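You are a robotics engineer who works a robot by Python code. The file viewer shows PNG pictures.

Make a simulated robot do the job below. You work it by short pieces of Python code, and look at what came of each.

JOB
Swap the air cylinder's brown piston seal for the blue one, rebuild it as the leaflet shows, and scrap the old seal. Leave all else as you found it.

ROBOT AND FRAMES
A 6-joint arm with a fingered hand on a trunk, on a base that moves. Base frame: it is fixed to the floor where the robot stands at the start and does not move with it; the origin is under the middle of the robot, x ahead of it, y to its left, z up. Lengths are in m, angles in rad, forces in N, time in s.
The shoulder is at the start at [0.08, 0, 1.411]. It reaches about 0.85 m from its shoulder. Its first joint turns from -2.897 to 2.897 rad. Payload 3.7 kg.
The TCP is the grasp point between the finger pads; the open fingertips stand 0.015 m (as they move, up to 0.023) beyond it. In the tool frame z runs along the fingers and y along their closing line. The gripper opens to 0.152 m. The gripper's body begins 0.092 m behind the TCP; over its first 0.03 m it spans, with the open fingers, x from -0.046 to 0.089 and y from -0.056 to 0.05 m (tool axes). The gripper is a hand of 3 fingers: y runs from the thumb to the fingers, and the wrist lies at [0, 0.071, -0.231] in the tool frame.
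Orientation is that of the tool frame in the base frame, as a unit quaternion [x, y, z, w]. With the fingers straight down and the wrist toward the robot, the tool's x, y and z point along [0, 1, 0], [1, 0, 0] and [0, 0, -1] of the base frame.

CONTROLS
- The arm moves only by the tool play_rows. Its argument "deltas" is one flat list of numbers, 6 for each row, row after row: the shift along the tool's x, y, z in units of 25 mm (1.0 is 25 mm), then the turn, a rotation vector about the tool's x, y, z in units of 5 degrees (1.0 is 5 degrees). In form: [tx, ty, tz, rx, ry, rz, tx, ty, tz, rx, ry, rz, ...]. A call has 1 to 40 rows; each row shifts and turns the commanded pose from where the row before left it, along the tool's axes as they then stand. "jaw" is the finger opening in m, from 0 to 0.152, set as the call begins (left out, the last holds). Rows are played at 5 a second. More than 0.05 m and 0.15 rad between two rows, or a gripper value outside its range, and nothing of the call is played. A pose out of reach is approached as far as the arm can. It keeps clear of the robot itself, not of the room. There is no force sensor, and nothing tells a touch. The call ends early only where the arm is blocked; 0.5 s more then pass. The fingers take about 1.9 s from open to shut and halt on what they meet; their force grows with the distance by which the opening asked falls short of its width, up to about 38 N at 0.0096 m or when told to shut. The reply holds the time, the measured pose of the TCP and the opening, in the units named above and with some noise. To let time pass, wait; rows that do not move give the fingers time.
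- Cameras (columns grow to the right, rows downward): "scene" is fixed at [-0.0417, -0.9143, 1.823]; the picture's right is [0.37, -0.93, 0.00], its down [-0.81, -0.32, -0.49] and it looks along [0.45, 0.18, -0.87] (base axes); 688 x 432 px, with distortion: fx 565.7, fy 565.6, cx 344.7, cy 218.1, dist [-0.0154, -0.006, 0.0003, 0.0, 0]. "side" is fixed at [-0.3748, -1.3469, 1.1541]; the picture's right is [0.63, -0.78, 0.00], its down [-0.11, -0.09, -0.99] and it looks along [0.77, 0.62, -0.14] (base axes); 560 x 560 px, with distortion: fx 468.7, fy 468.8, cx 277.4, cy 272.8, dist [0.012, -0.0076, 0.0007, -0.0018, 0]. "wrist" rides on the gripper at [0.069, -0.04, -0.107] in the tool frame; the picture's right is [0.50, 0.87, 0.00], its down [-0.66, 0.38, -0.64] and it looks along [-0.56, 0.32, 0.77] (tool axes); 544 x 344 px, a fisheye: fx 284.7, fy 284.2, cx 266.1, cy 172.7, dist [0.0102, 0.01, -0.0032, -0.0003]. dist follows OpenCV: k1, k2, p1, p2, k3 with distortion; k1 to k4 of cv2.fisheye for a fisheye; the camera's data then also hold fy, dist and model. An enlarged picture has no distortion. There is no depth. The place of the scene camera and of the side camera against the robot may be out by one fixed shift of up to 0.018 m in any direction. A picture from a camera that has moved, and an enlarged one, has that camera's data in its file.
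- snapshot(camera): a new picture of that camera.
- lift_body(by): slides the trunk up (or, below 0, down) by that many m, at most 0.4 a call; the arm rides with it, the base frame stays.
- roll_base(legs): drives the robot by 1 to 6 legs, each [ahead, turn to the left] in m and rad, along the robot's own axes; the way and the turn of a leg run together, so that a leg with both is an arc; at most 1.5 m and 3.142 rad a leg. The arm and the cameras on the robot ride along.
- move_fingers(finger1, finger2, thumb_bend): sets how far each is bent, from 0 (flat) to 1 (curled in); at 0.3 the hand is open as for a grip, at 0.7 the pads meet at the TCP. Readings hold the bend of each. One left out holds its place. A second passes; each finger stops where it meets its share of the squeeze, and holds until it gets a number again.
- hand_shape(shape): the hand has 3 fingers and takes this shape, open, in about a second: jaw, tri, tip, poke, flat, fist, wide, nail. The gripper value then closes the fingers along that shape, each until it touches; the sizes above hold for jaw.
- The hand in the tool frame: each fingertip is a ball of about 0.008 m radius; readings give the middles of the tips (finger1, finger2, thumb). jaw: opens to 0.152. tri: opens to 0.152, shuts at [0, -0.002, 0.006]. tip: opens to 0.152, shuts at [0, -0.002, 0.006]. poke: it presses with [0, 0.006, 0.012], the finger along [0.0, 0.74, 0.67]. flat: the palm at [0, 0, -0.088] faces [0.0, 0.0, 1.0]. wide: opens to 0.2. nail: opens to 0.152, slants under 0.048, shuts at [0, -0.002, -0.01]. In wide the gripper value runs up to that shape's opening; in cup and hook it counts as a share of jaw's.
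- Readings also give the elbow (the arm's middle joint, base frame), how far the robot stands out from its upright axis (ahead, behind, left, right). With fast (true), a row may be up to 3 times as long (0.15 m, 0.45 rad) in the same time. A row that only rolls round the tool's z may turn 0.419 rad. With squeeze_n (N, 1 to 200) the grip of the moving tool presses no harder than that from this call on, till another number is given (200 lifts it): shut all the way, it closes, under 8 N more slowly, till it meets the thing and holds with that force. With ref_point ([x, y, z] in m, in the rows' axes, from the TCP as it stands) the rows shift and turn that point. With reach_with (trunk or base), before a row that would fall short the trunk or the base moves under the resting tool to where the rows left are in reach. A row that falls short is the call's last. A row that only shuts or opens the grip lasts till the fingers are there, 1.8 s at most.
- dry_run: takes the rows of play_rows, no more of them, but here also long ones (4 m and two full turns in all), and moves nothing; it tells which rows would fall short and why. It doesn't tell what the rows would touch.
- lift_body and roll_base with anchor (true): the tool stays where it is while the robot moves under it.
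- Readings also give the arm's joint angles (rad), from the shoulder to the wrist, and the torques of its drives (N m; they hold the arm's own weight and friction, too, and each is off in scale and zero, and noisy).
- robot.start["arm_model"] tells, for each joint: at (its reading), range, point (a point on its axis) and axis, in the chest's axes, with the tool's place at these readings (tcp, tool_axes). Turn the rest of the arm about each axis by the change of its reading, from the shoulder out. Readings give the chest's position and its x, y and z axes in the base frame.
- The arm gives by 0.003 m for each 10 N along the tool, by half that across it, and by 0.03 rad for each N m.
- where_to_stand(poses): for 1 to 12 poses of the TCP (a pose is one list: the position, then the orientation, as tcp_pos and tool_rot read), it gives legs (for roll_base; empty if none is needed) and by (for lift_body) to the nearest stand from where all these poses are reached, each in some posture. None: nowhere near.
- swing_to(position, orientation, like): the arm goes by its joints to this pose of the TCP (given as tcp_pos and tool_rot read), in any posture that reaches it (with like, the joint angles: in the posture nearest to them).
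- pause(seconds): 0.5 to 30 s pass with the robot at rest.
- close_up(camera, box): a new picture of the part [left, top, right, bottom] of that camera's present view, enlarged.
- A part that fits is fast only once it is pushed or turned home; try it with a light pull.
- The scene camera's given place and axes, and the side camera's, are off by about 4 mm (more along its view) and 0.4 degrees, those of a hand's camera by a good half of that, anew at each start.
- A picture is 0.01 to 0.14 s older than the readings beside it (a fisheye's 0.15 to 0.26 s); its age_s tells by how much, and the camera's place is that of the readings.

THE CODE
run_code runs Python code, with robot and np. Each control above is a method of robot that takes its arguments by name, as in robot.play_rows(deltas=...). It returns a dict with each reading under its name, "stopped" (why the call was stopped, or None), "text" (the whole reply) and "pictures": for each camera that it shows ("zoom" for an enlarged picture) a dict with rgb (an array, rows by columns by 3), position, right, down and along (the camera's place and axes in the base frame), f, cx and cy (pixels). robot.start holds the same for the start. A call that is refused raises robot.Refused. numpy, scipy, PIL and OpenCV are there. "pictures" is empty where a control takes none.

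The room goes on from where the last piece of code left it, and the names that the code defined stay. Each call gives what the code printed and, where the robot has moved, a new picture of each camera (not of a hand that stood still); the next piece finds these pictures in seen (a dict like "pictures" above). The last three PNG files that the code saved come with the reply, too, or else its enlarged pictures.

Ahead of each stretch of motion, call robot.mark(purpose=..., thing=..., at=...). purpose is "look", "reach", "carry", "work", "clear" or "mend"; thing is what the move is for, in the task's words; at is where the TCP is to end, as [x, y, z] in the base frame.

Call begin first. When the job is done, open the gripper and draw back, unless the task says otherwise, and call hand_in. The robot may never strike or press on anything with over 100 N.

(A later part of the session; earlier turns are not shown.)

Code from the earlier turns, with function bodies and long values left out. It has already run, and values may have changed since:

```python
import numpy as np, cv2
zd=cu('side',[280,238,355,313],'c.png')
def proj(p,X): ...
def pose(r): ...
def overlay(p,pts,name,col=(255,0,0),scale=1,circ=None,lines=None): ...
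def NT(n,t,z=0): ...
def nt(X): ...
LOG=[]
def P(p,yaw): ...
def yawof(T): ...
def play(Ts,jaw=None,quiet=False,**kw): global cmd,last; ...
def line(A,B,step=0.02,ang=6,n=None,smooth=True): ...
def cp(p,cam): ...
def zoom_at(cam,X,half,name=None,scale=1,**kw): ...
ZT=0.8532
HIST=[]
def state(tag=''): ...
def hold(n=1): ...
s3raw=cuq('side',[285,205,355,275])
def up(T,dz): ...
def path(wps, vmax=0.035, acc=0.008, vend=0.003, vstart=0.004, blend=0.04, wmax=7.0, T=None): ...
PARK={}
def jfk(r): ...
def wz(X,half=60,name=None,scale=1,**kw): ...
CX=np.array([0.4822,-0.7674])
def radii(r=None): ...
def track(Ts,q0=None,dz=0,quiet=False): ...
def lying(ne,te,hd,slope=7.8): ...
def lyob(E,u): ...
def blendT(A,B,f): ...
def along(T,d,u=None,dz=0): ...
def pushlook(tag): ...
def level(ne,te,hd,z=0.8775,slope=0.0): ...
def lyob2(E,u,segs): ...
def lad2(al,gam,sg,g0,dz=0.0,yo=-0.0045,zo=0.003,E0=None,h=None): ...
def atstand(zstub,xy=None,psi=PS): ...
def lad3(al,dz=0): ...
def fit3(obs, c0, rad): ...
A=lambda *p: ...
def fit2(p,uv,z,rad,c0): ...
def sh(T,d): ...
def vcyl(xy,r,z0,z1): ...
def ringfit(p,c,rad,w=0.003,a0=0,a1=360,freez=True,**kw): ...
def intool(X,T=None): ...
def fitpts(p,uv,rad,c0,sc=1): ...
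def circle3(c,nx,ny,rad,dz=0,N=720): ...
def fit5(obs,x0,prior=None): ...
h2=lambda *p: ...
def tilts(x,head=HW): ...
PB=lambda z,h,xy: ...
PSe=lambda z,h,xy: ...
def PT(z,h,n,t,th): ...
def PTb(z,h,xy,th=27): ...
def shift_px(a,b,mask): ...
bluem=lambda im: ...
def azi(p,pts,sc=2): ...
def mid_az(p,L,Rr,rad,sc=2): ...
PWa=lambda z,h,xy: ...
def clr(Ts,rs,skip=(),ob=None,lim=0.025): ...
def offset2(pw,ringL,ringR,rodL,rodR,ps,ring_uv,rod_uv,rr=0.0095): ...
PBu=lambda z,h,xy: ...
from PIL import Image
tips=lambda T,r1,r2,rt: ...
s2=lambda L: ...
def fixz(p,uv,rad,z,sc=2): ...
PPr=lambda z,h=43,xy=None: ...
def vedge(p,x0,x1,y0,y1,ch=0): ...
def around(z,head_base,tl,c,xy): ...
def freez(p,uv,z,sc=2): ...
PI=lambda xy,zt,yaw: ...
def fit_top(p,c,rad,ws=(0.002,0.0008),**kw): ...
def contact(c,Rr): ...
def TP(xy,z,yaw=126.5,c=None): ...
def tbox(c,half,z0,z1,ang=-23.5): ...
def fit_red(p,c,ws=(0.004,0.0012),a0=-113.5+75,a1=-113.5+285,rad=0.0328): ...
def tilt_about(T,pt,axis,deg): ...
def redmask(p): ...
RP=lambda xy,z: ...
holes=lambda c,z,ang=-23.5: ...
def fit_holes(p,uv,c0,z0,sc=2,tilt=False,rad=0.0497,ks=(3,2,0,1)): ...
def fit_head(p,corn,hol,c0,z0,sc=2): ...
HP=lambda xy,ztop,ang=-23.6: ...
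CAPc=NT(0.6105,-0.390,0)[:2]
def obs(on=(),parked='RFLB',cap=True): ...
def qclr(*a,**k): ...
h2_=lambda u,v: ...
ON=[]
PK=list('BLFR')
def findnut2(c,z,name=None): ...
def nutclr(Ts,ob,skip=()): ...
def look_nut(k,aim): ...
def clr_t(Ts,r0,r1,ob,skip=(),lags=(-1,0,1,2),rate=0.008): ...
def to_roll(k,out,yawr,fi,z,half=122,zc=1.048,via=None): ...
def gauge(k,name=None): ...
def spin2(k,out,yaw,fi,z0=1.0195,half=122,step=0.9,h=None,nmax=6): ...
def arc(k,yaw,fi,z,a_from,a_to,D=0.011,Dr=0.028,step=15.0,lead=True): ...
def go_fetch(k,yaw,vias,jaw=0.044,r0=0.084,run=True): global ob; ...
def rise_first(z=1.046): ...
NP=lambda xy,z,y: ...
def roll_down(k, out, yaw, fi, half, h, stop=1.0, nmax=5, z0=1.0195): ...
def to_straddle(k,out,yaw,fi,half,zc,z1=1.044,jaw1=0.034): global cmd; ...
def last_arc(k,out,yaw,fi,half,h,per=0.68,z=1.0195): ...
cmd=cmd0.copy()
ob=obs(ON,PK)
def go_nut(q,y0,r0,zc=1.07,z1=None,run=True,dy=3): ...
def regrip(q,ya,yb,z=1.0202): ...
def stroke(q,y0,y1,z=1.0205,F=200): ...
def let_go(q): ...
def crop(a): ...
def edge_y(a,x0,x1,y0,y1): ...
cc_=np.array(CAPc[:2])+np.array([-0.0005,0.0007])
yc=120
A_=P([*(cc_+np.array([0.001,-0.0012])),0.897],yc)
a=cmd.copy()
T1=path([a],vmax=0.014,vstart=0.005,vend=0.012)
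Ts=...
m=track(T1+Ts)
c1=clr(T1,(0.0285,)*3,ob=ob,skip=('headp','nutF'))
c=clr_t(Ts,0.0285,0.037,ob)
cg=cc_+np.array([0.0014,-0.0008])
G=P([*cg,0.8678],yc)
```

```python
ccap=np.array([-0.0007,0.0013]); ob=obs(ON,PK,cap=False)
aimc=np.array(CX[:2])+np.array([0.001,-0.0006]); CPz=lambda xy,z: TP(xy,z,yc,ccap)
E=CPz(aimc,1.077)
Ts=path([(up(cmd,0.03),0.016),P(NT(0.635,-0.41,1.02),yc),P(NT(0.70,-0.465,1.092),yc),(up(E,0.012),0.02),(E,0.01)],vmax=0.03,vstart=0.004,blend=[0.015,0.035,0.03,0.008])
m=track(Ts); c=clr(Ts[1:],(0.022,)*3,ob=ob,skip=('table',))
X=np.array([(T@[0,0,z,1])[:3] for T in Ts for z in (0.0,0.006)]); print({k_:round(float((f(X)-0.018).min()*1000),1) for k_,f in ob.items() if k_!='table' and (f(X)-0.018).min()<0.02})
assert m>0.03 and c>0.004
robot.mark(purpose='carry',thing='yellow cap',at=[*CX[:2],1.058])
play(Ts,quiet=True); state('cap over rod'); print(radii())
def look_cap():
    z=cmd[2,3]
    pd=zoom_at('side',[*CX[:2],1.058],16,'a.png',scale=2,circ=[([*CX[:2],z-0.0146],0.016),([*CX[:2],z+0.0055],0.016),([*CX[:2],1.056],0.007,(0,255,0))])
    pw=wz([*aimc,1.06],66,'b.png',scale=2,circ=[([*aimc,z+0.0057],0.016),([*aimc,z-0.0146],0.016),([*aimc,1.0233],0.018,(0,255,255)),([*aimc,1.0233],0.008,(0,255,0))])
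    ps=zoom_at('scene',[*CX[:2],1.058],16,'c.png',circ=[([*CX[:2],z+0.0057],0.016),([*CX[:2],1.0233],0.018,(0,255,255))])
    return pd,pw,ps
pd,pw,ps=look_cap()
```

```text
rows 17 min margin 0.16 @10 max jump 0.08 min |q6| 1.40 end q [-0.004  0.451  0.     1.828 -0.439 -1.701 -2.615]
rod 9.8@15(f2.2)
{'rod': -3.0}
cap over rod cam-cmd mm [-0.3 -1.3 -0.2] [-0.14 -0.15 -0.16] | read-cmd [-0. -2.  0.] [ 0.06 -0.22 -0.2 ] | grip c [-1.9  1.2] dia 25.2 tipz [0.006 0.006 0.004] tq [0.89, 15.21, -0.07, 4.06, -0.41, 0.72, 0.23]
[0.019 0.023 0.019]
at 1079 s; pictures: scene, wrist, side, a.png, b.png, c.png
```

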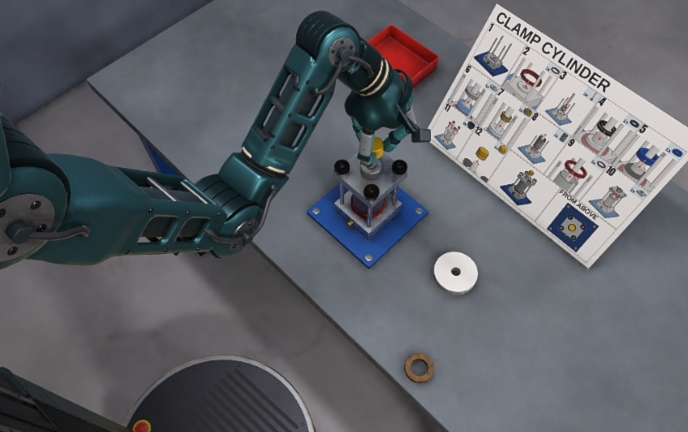

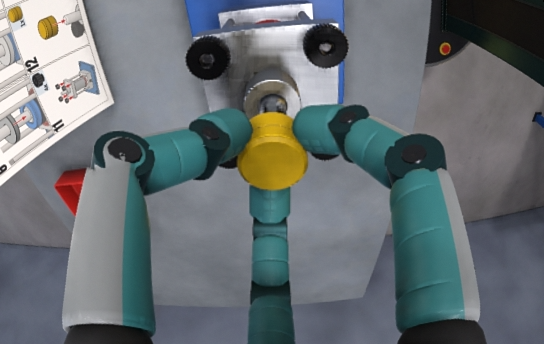

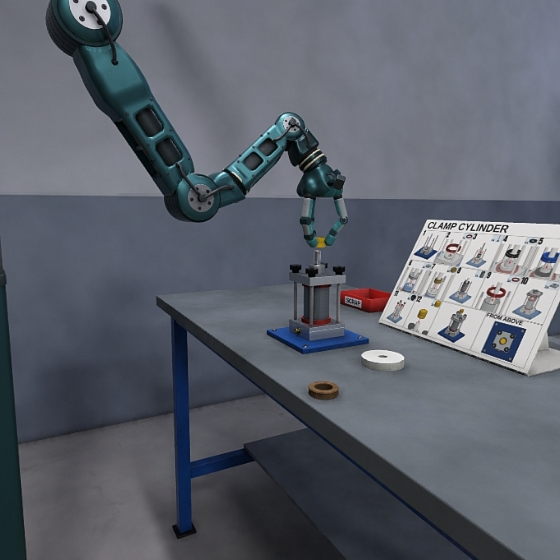

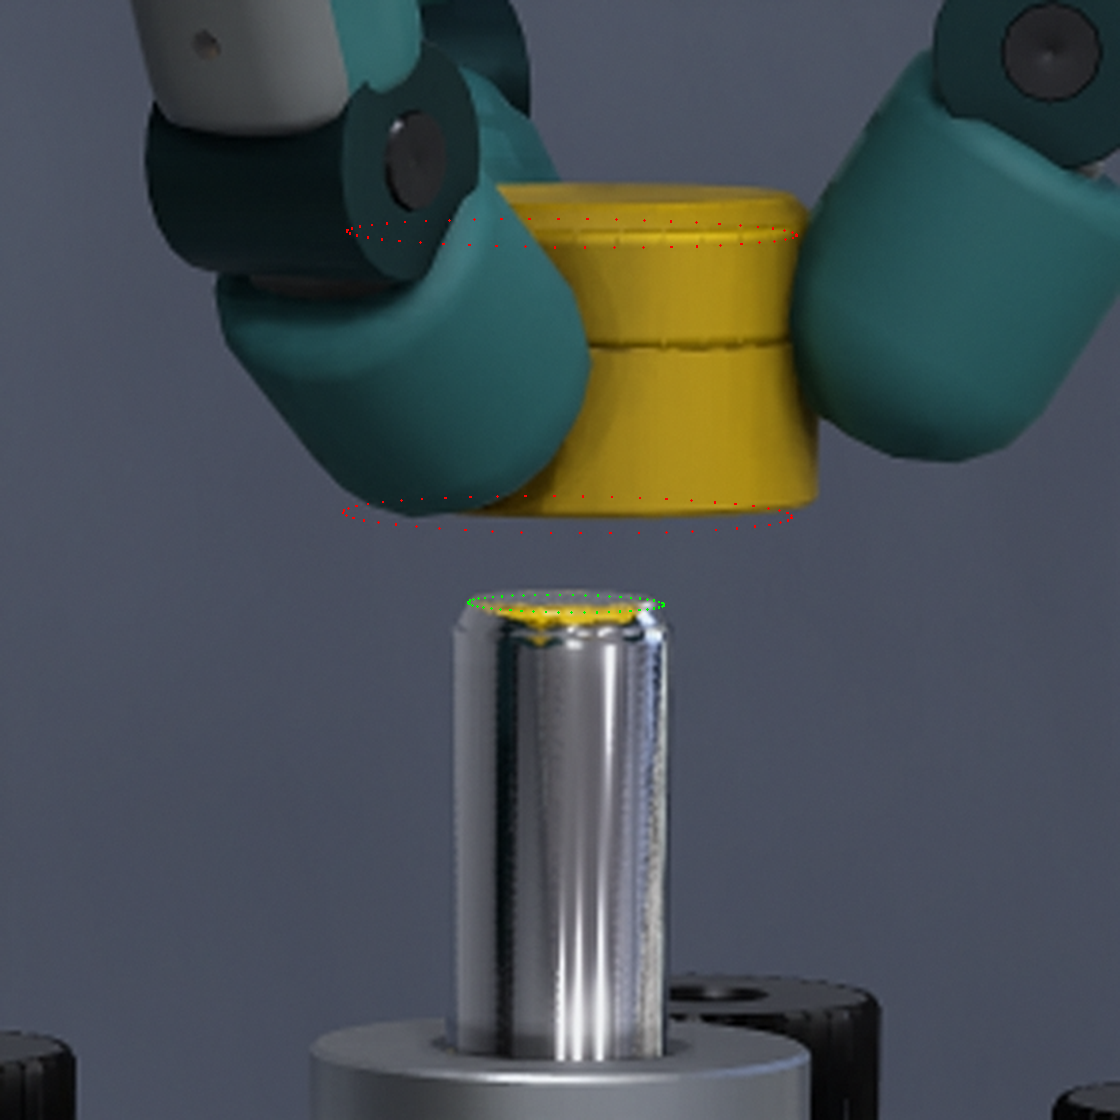

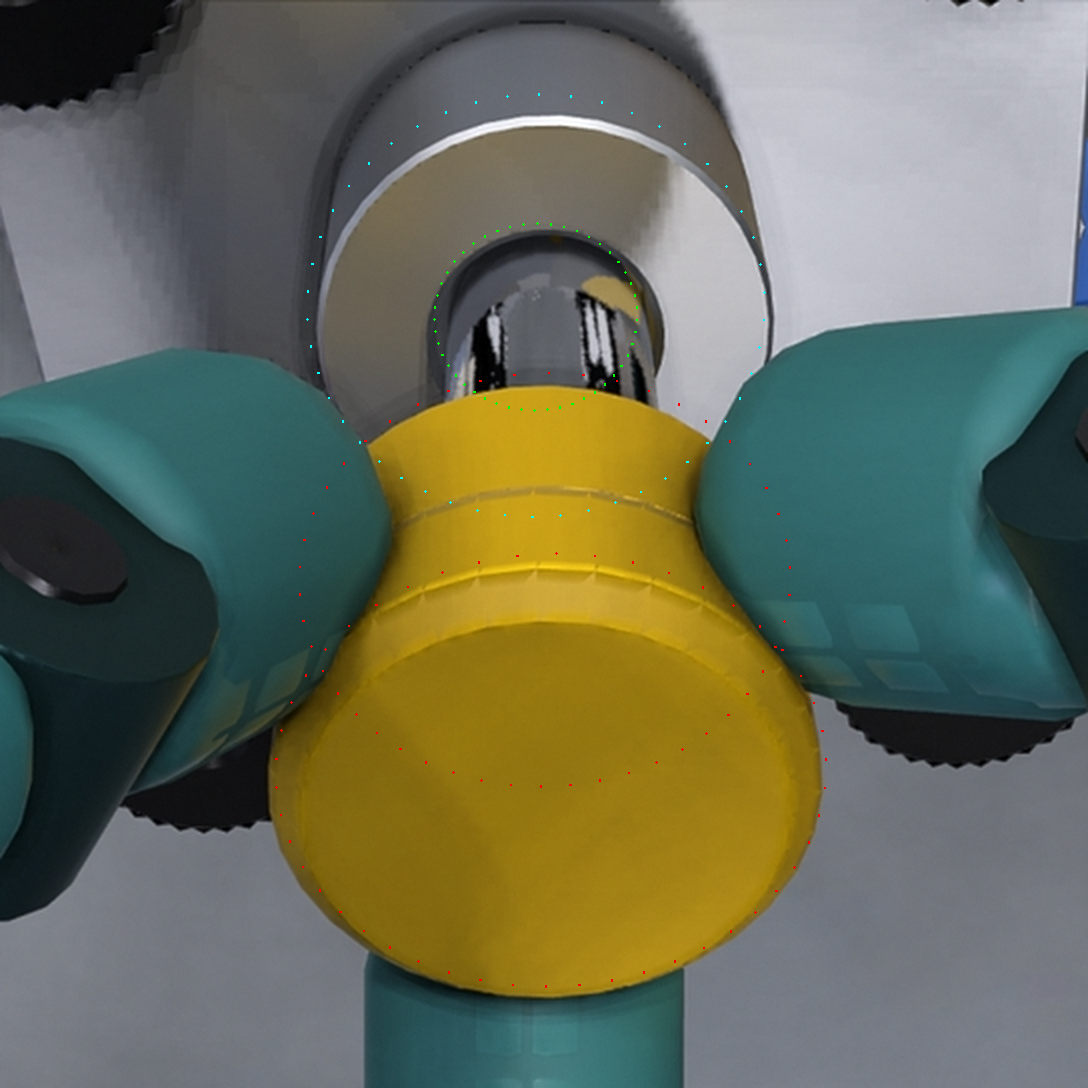

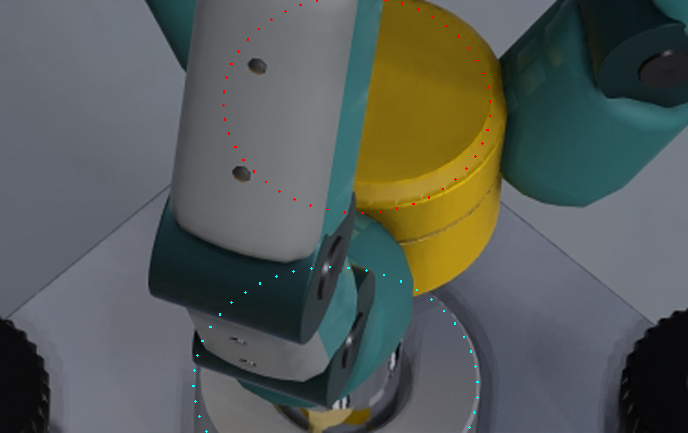

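```python
aimc=aimc+np.array([0.0,0.0019])
play(line(cmd,CPz(aimc,1.0712),n=3),quiet=True); state('cap near')
pd,pw,ps=look_cap()
```

```text
cap near cam-cmd mm [ 0.1 -0.7  1. ] [-0.12 -0.3  -0.12] | read-cmd [ 0.3 -0.6  0.4] [-0.05 -0.25 -0.2 ] | grip c [-1.9  1.2] dia 25.2 tipz [0.006 0.006 0.004] tq [0.99, 14.21, -0.02, 4.14, -0.32, 0.68, 0.16]
at 1080 s; pictures: scene, wrist, side, a.png, b.png, c.png
```

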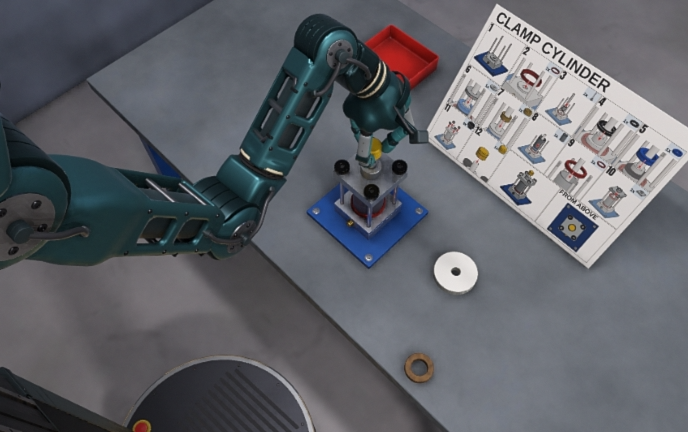

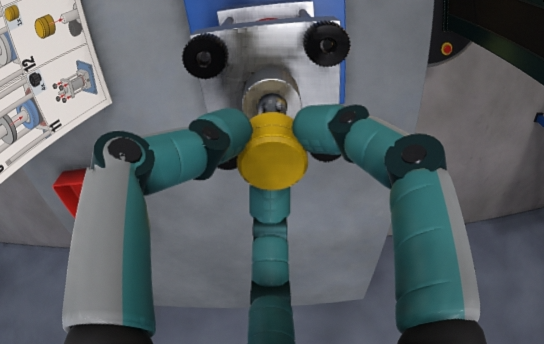

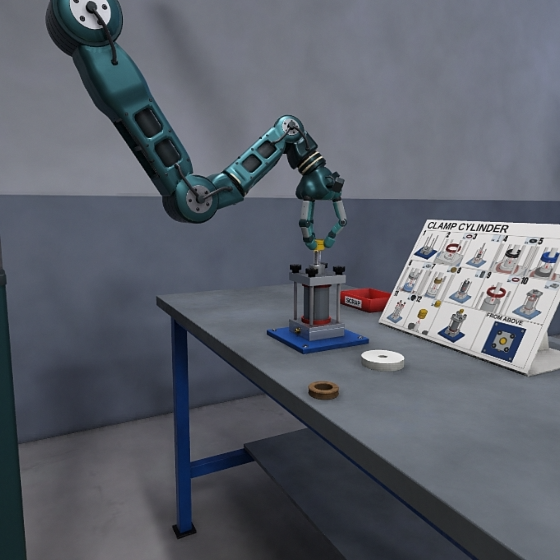

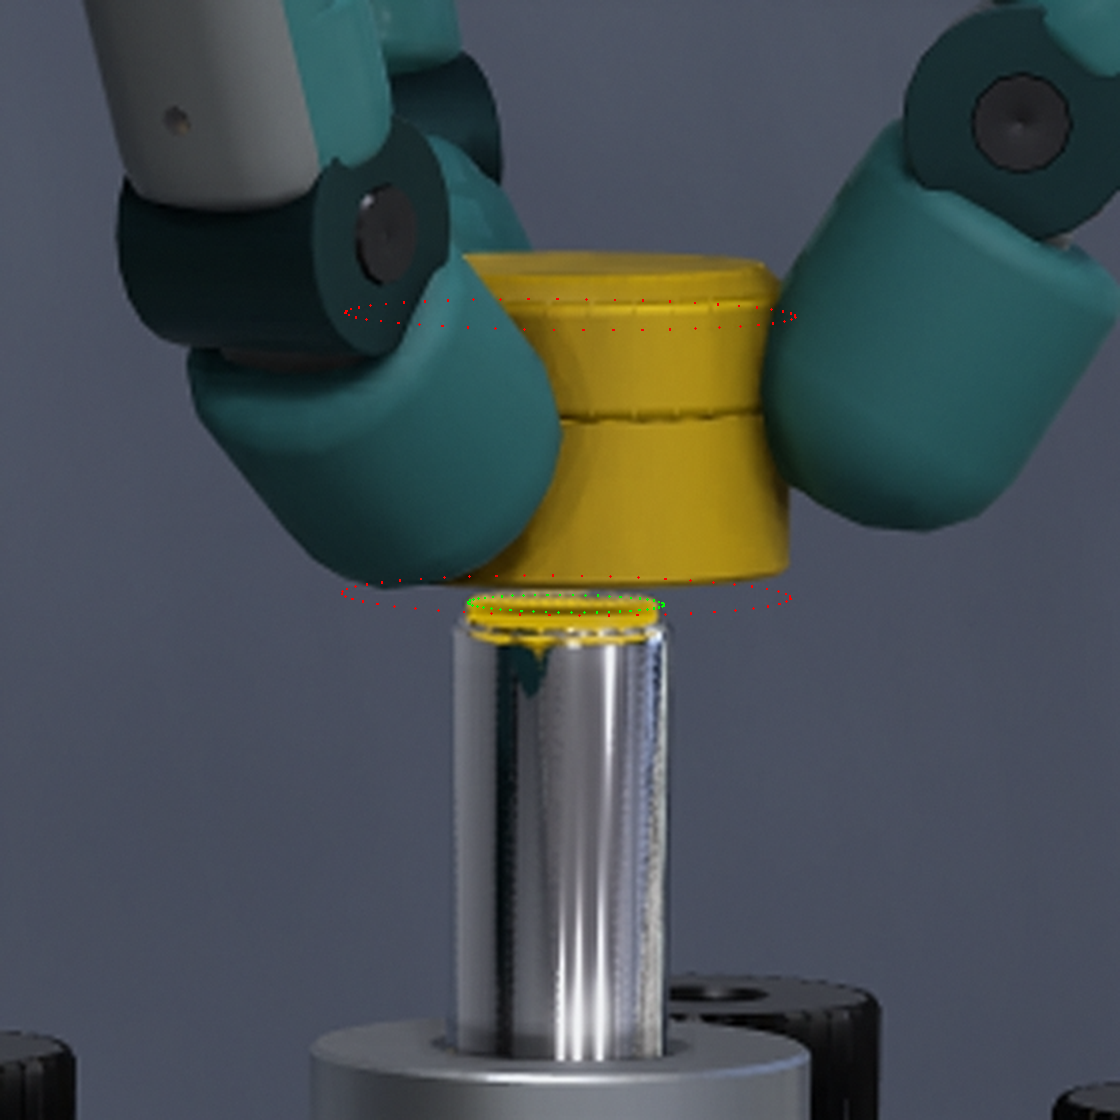

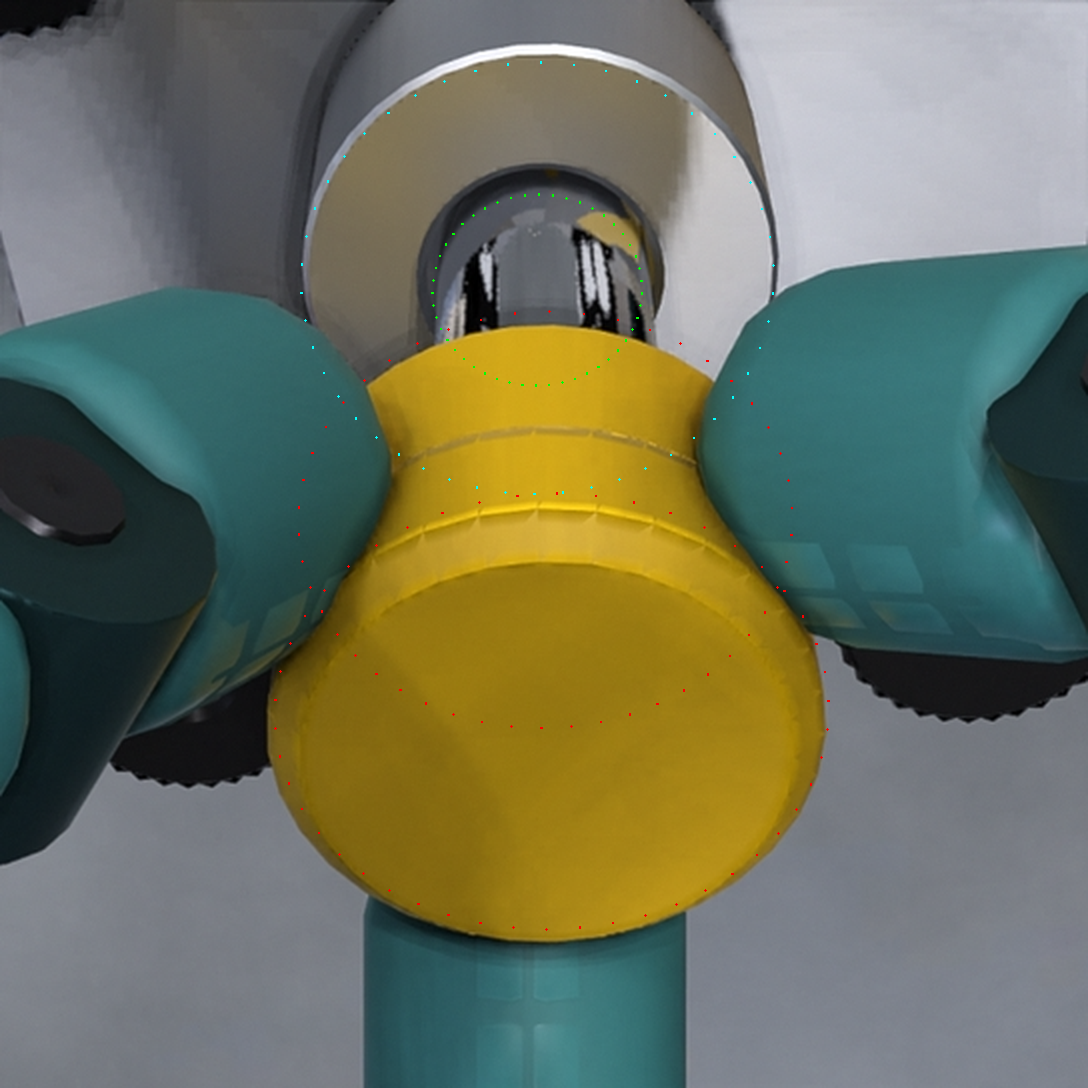

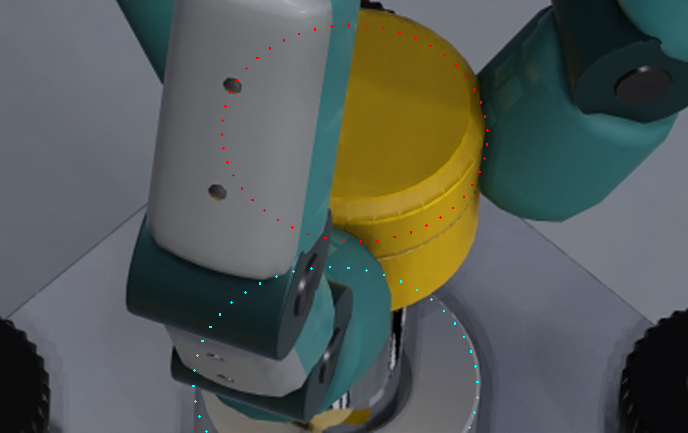

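```python
aimc=aimc+np.array([-0.0007,-0.0005])
robot.mark(purpose='work',thing='yellow cap',at=[*CX[:2],1.056])
play([CPz(aimc,1.0700)]+line(CPz(aimc,1.0700),CPz(aimc,1.0605),n=5),quiet=True); state('cap on')
def cap_side(name='a.png'):
    return zoom_at('side',[*CX[:2],1.048],18,name,scale=2,circ=[([*CX[:2],1.0435],0.016),([*CX[:2],1.066],0.0143),([*CX[:2],1.0233],0.018,(0,255,255))])
pd=cap_side()
for nm in ('s3raw','zd'):
    pz_=cp(globals()[nm],'side'); overlay(pz_,None,{'s3raw':'b.png','zd':'c.png'}[nm],scale=2,circ=[([*CX[:2],1.0435],0.016),([*CX[:2],1.066],0.0143),([*CX[:2],1.0233],0.018,(0,255,255))])
```

```text
cap on cam-cmd mm [-0.9 -1.   0.9] [-0.17 -0.26 -0.02] | read-cmd [ 0.7 -1.1  1.7] [-0.05 -0.25 -0.2 ] | grip c [-1.4  1.1] dia 24.3 tipz [0.006 0.005 0.005] tq [0.93, 14.14, -0.14, 4.83, -0.35, 0.5, 0.16]
at 1082 s; pictures: scene, wrist, side, a.png, b.png, c.png
```

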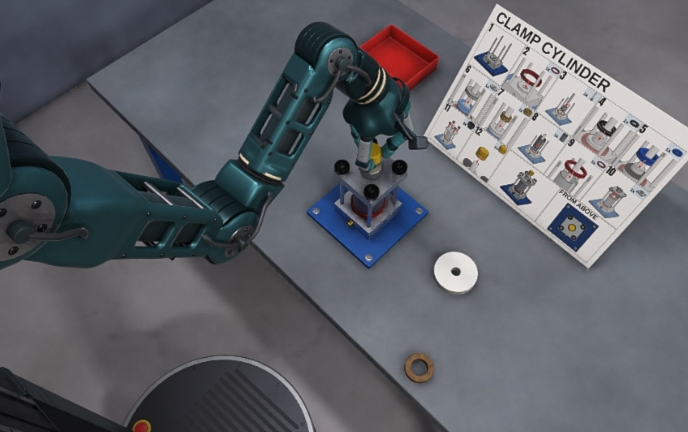

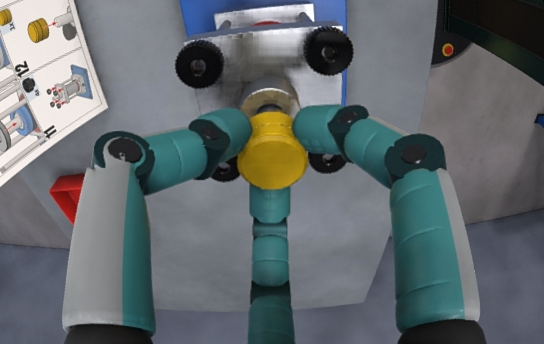

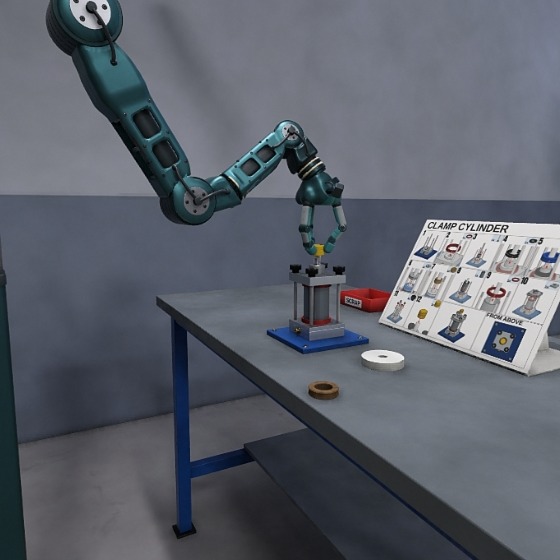

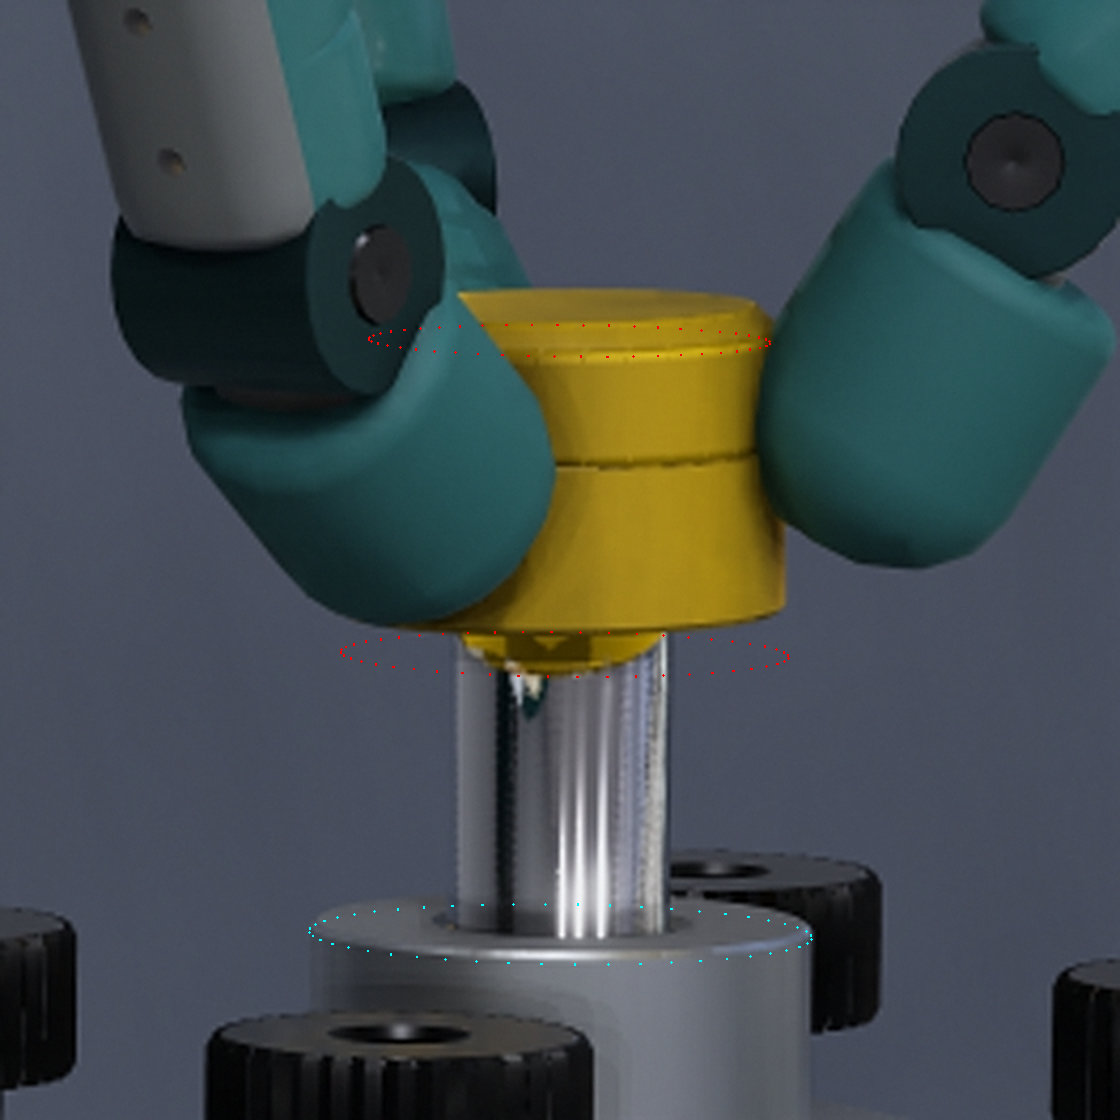

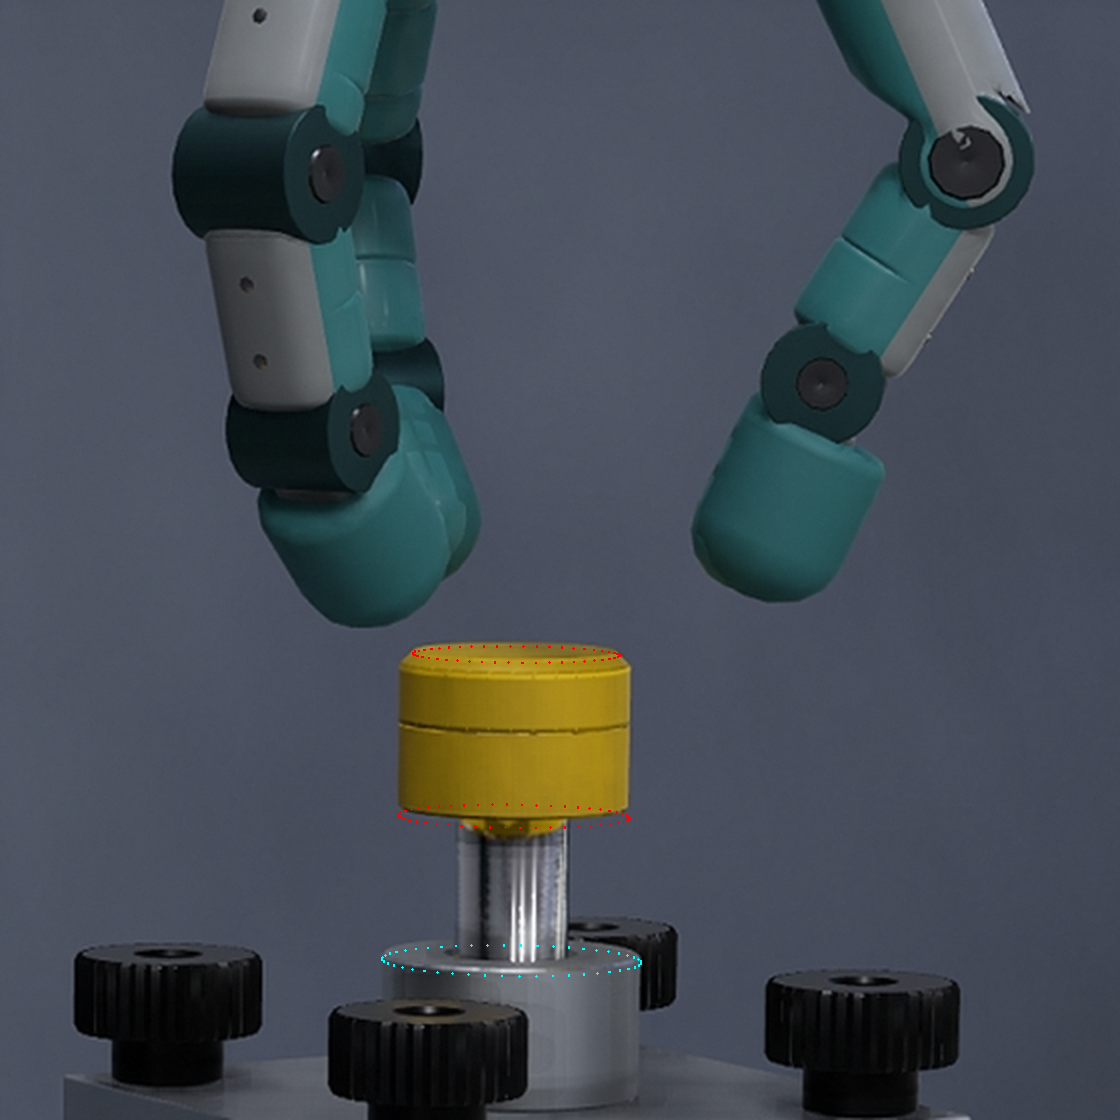

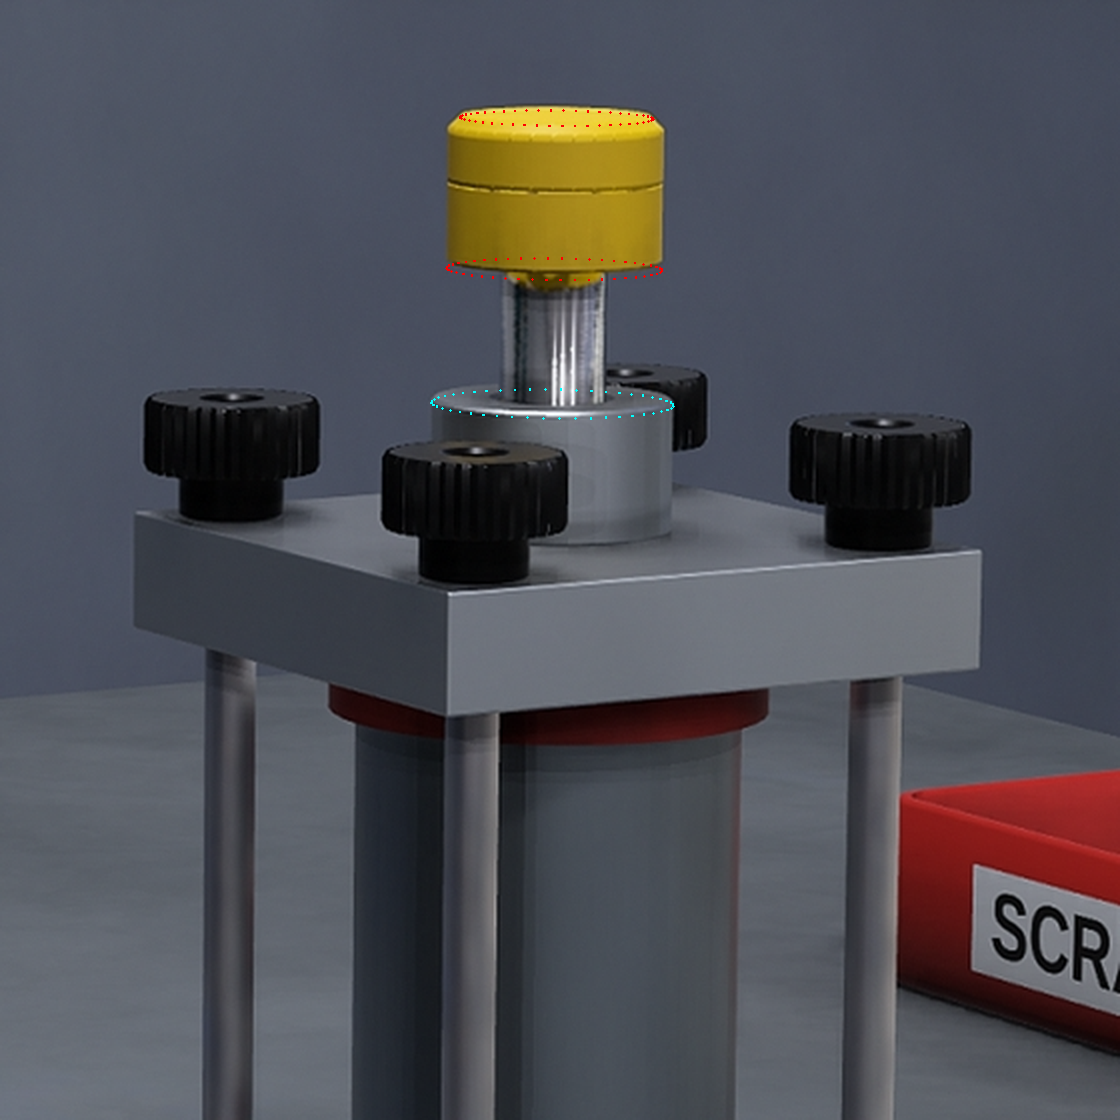

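```python
def capz(p):
    cam=np.array(p['position'])[:2]; c=np.array(CX[:2]); f=(cam-c)/np.linalg.norm(cam-c); rt=np.array([-f[1],f[0]]); out=[]
    a=p['rgb'].astype(float); yel=(a[...,0]+a[...,1])/2-a[...,2]
    for s in (0.0105,0.012):
        xy=c+rt*s+f*np.sqrt(0.016**2-s*s); zs=np.linspace(1.036,1.075,400); uv=proj(p,np.c_[np.tile(xy,(400,1)),zs])
        from scipy.ndimage import map_coordinates
        v=map_coordinates(yel,[uv[:,1],uv[:,0]],order=1); i=np.nonzero(v>40)[0]
        if len(i)==0: out.append(np.nan); continue
        top=np.median(v[i[0]+10:i[0]+25]); bg=np.median(v[max(i[0]-20,0):max(i[0]-8,1)]); j=np.nonzero(v>(top+bg)/2)[0][0]; out.append(zs[j])
    return round(float(np.mean(out))*1000,2)
print('orig',capz(cp(zd,'side')),capz(cp(s3raw,'side')),'now',capz(pd))
play(line(cmd,CPz(aimc,1.0500),n=5),quiet=True); state('cap press'); pd=cap_side(); print(capz(pd))
```

```text
orig 1044.89 1044.89 now 1047.0
cap press cam-cmd mm [-1.2 -0.7  8.2] [-0.27 -0.61 -0.24] | read-cmd [ 0.5 -1.2  8.3] [-0.18 -0.64 -0.2 ] | grip c [-1.4  1.1] dia 24.4 tipz [0.005 0.005 0.005] tq [0.67, 8.1, -0.07, 1.92, -0.02, -0.18, 0.09]
1044.8
at 1083 s; pictures: scene, wrist, side, a.png
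```

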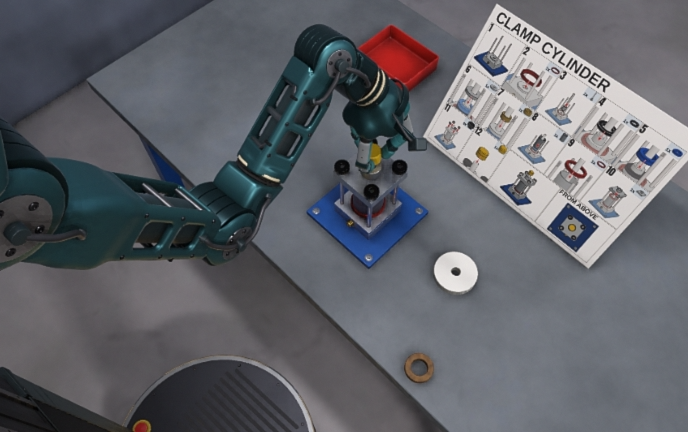

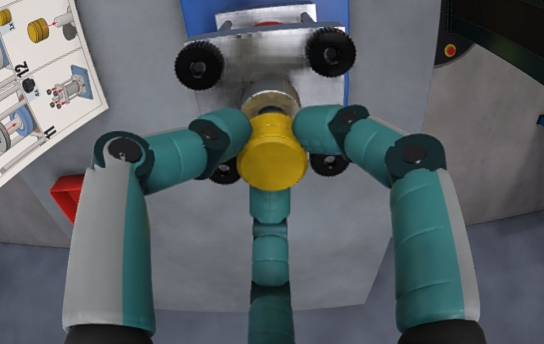

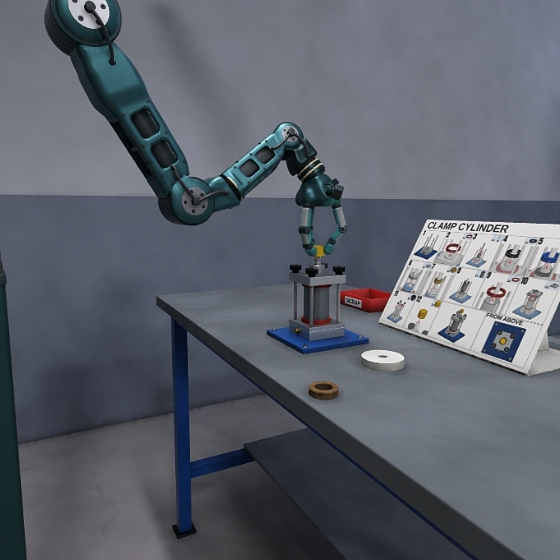

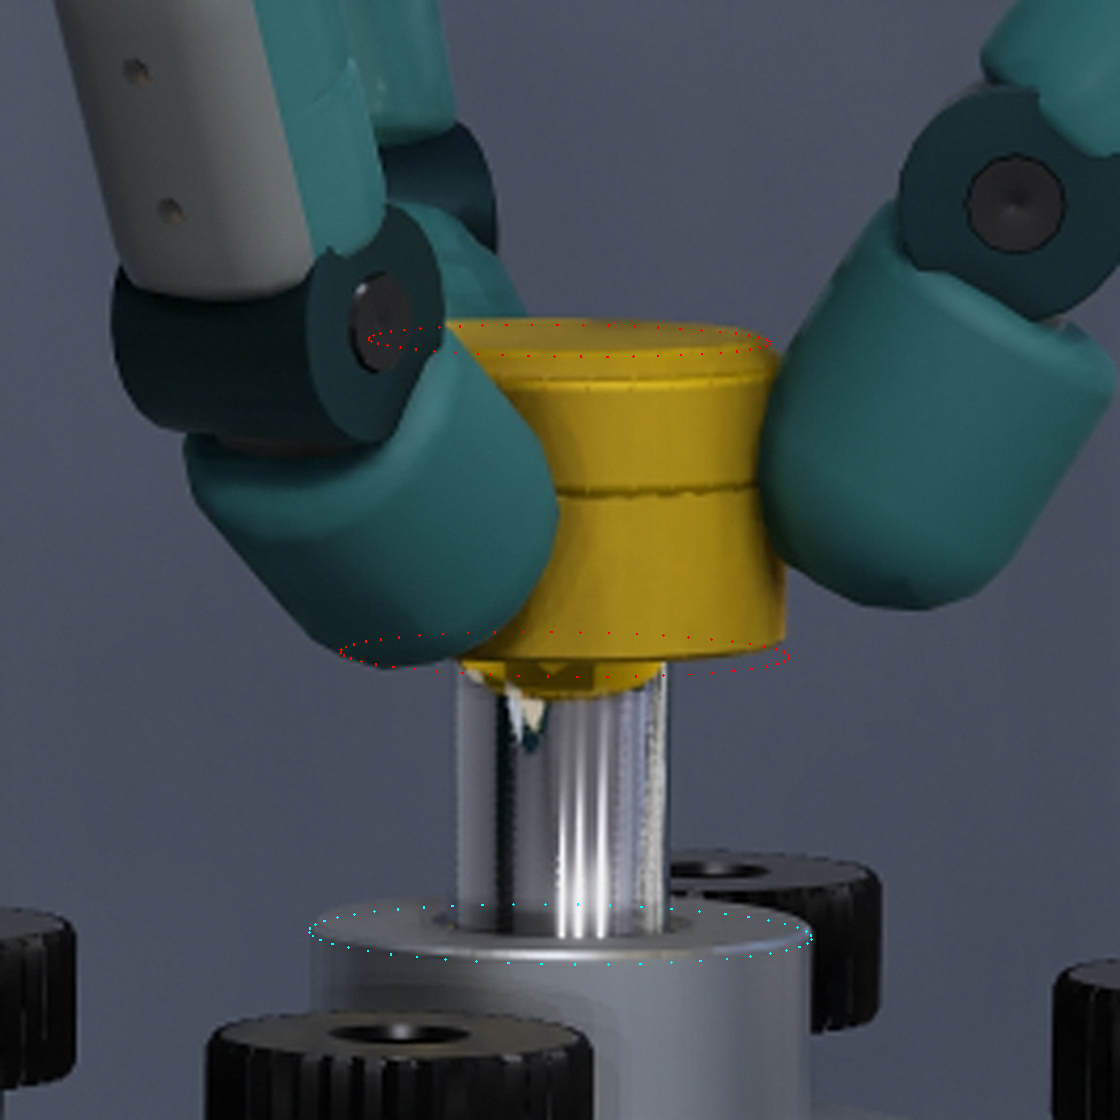

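```python
pt0=zoom_at('side',[*CX[:2],0.935],28)
play(line(cmd,CPz(aimc,1.0680),n=6),quiet=True); state('cap pull'); pd=cap_side(); print(capz(pd))
pt1=zoom_at('side',[*CX[:2],0.935],28)
br=lambda p: np.clip((p['rgb']/255.)**0.7*255*1.2,0,255).astype(np.uint8)
Image.fromarray(np.hstack([br(pt0),br(pt1)])).save('b.png')
```

```text
cap pull cam-cmd mm [ 0.6 -1.1  0.3] [-0.18 -0.11 -0.18] | read-cmd [ 0.6 -1.1  0. ] [-0.08 -0.14 -0.23] | grip c [-1.4  1.1] dia 24.4 tipz [0.005 0.005 0.005] tq [0.85, 17.8, -0.2, 5.4, -0.32, 1.16, 0.2]
1053.2
at 1085 s; pictures: scene, wrist, side, a.png, b.png
```

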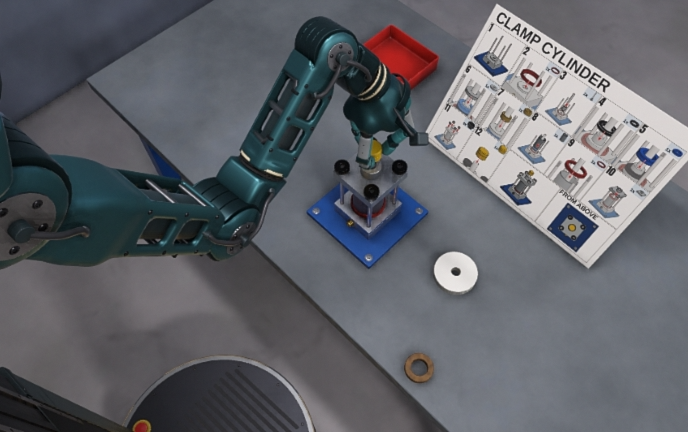

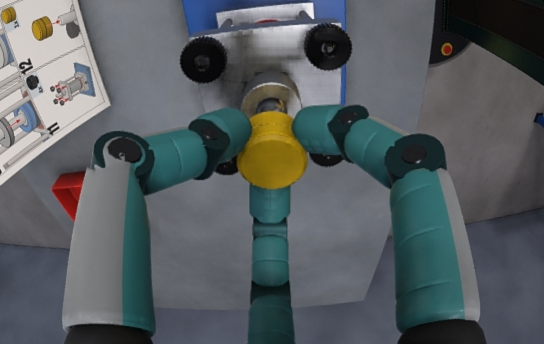

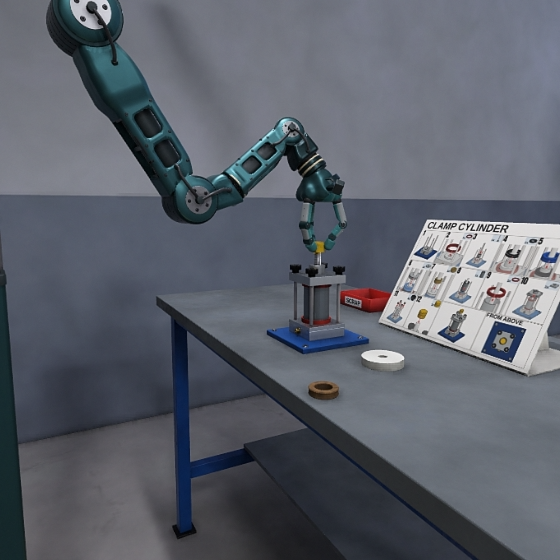

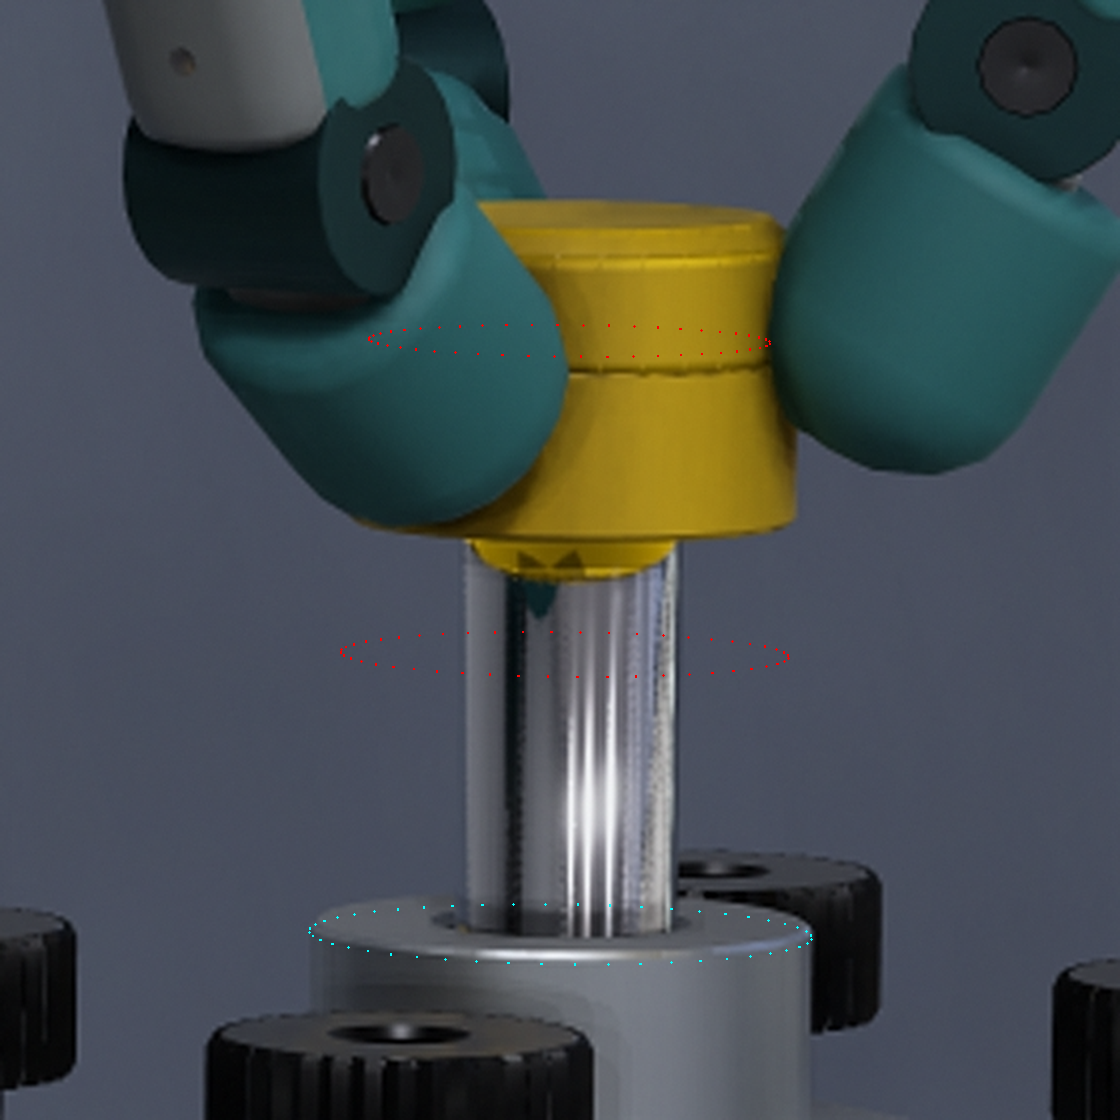

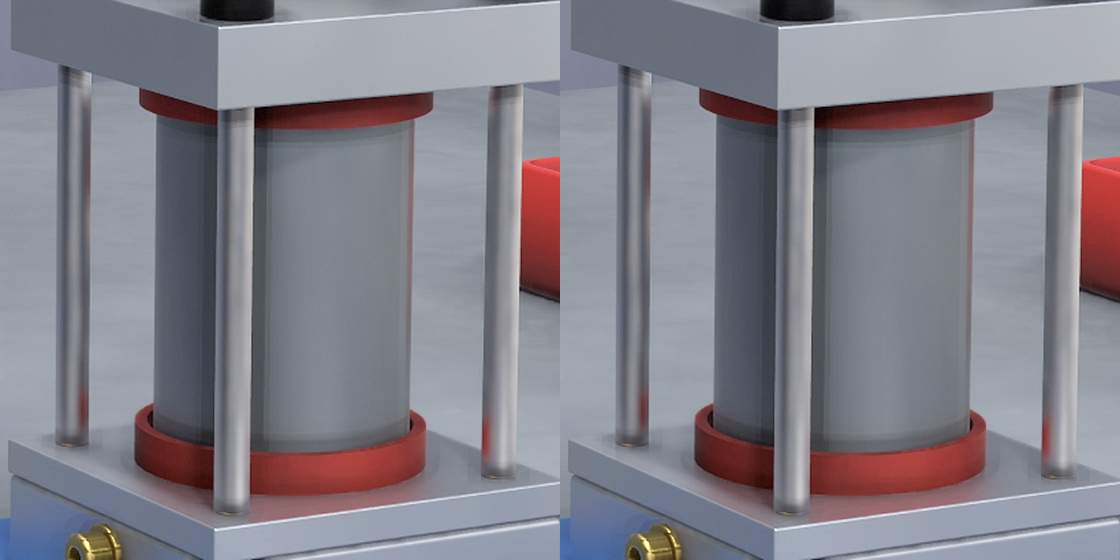

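```python
play(line(cmd,CPz(aimc+np.array([-0.0003,0.0004]),1.0535),n=5),quiet=True); state('cap back'); pd=cap_side(); print(capz(pd))
print(PARK['sealc'],nt([*PARK['sealc'][:2],0.86]))
sc=np.array(PARK['sealc'][:2])
ps=zoom_at('scene',[*sc,0.86],22,'b.png',circ=[([*sc,ZT+0.011],0.0255),([*sc,ZT],0.0255,(0,255,0))])
pq=zoom_at('side',[*sc,0.86],24,'c.png',circ=[([*sc,ZT+0.011],0.0255),([*sc,ZT],0.0255,(0,255,0))])
for h in HIST:
    if 'seal' in h[0] or 'blue' in h[0] or 'brown' in h[0]: print(h[0],np.round(h[1][:3,3],4),round(yawof(h[1]),1),np.round(np.hypot(*np.array(h[4]['fingertips'])[:,:2].T)*1000,1))
```

```text
cap back cam-cmd mm [-0.1 -0.5  6.3] [-0.25 -0.49 -0.13] | read-cmd [-0.1 -2.6  6.9] [-0.24 -0.42 -0.34] | grip c [-1.4  1.1] dia 24.4 tipz [0.005 0.005 0.005] tq [0.48, 11.78, -0.13, 2.98, -0.21, -0.1, 0.12]
1044.89
[ 0.229 -0.954] [ 0.591 -0.784  0.86 ]
above seal [ 0.323 -0.953  0.919] 62.3 [44.9 45.2 44.8]
beside seal [ 0.322 -0.954  0.883] 62.3 [44.9 45.2 44.8]
above seal [ 0.4   -0.967  0.918] 16.5 [50.5 50.6 50.2]
at seal [ 0.401 -0.968  0.892] 16.5 [41.5 42.7 42.7]
seal pinched [ 0.4   -0.969  0.889] 16.5 [34.2 36.2 42.7]
seal up 26 [ 0.4   -0.969  0.915] 16.5 [34.2 34.6 42.7]
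seal over table [ 0.207 -0.954  0.864] -1.5 [34.2 33.8 42.7]
seal down [ 0.207 -0.954  0.858] -1.5 [36.2 34.3 42.7]
above blue [ 0.456 -0.388  0.873] -29.5 [46.3 47.  45.9]
at blue [ 0.457 -0.387  0.859] -29.5 [46.3 47.  45.9]
blue pinched [ 0.457 -0.387  0.859] -29.5 [34.4 36.2 45.9]
blue up [ 0.457 -0.387  0.879] -29.5 [36.2 34.  45.9]
blue over rod [ 0.408 -0.975  1.044] 43.5 [36.2 34.  45.9]
blue above hub [ 0.405 -0.969  0.909] 18.5 [36.2 34.  45.9]
blue at hub [ 0.403 -0.97   0.906] 18.5 [36.2 34.  45.9]
blue seated? [ 0.403 -0.969  0.892] 18.5 [33.7 37.  45.9]
over seal [ 0.487 -0.761  1.002] 126.5 [38.2 26.4 38.1]
at 1086 s; pictures: scene, wrist, side, a.png, b.png, c.png
```

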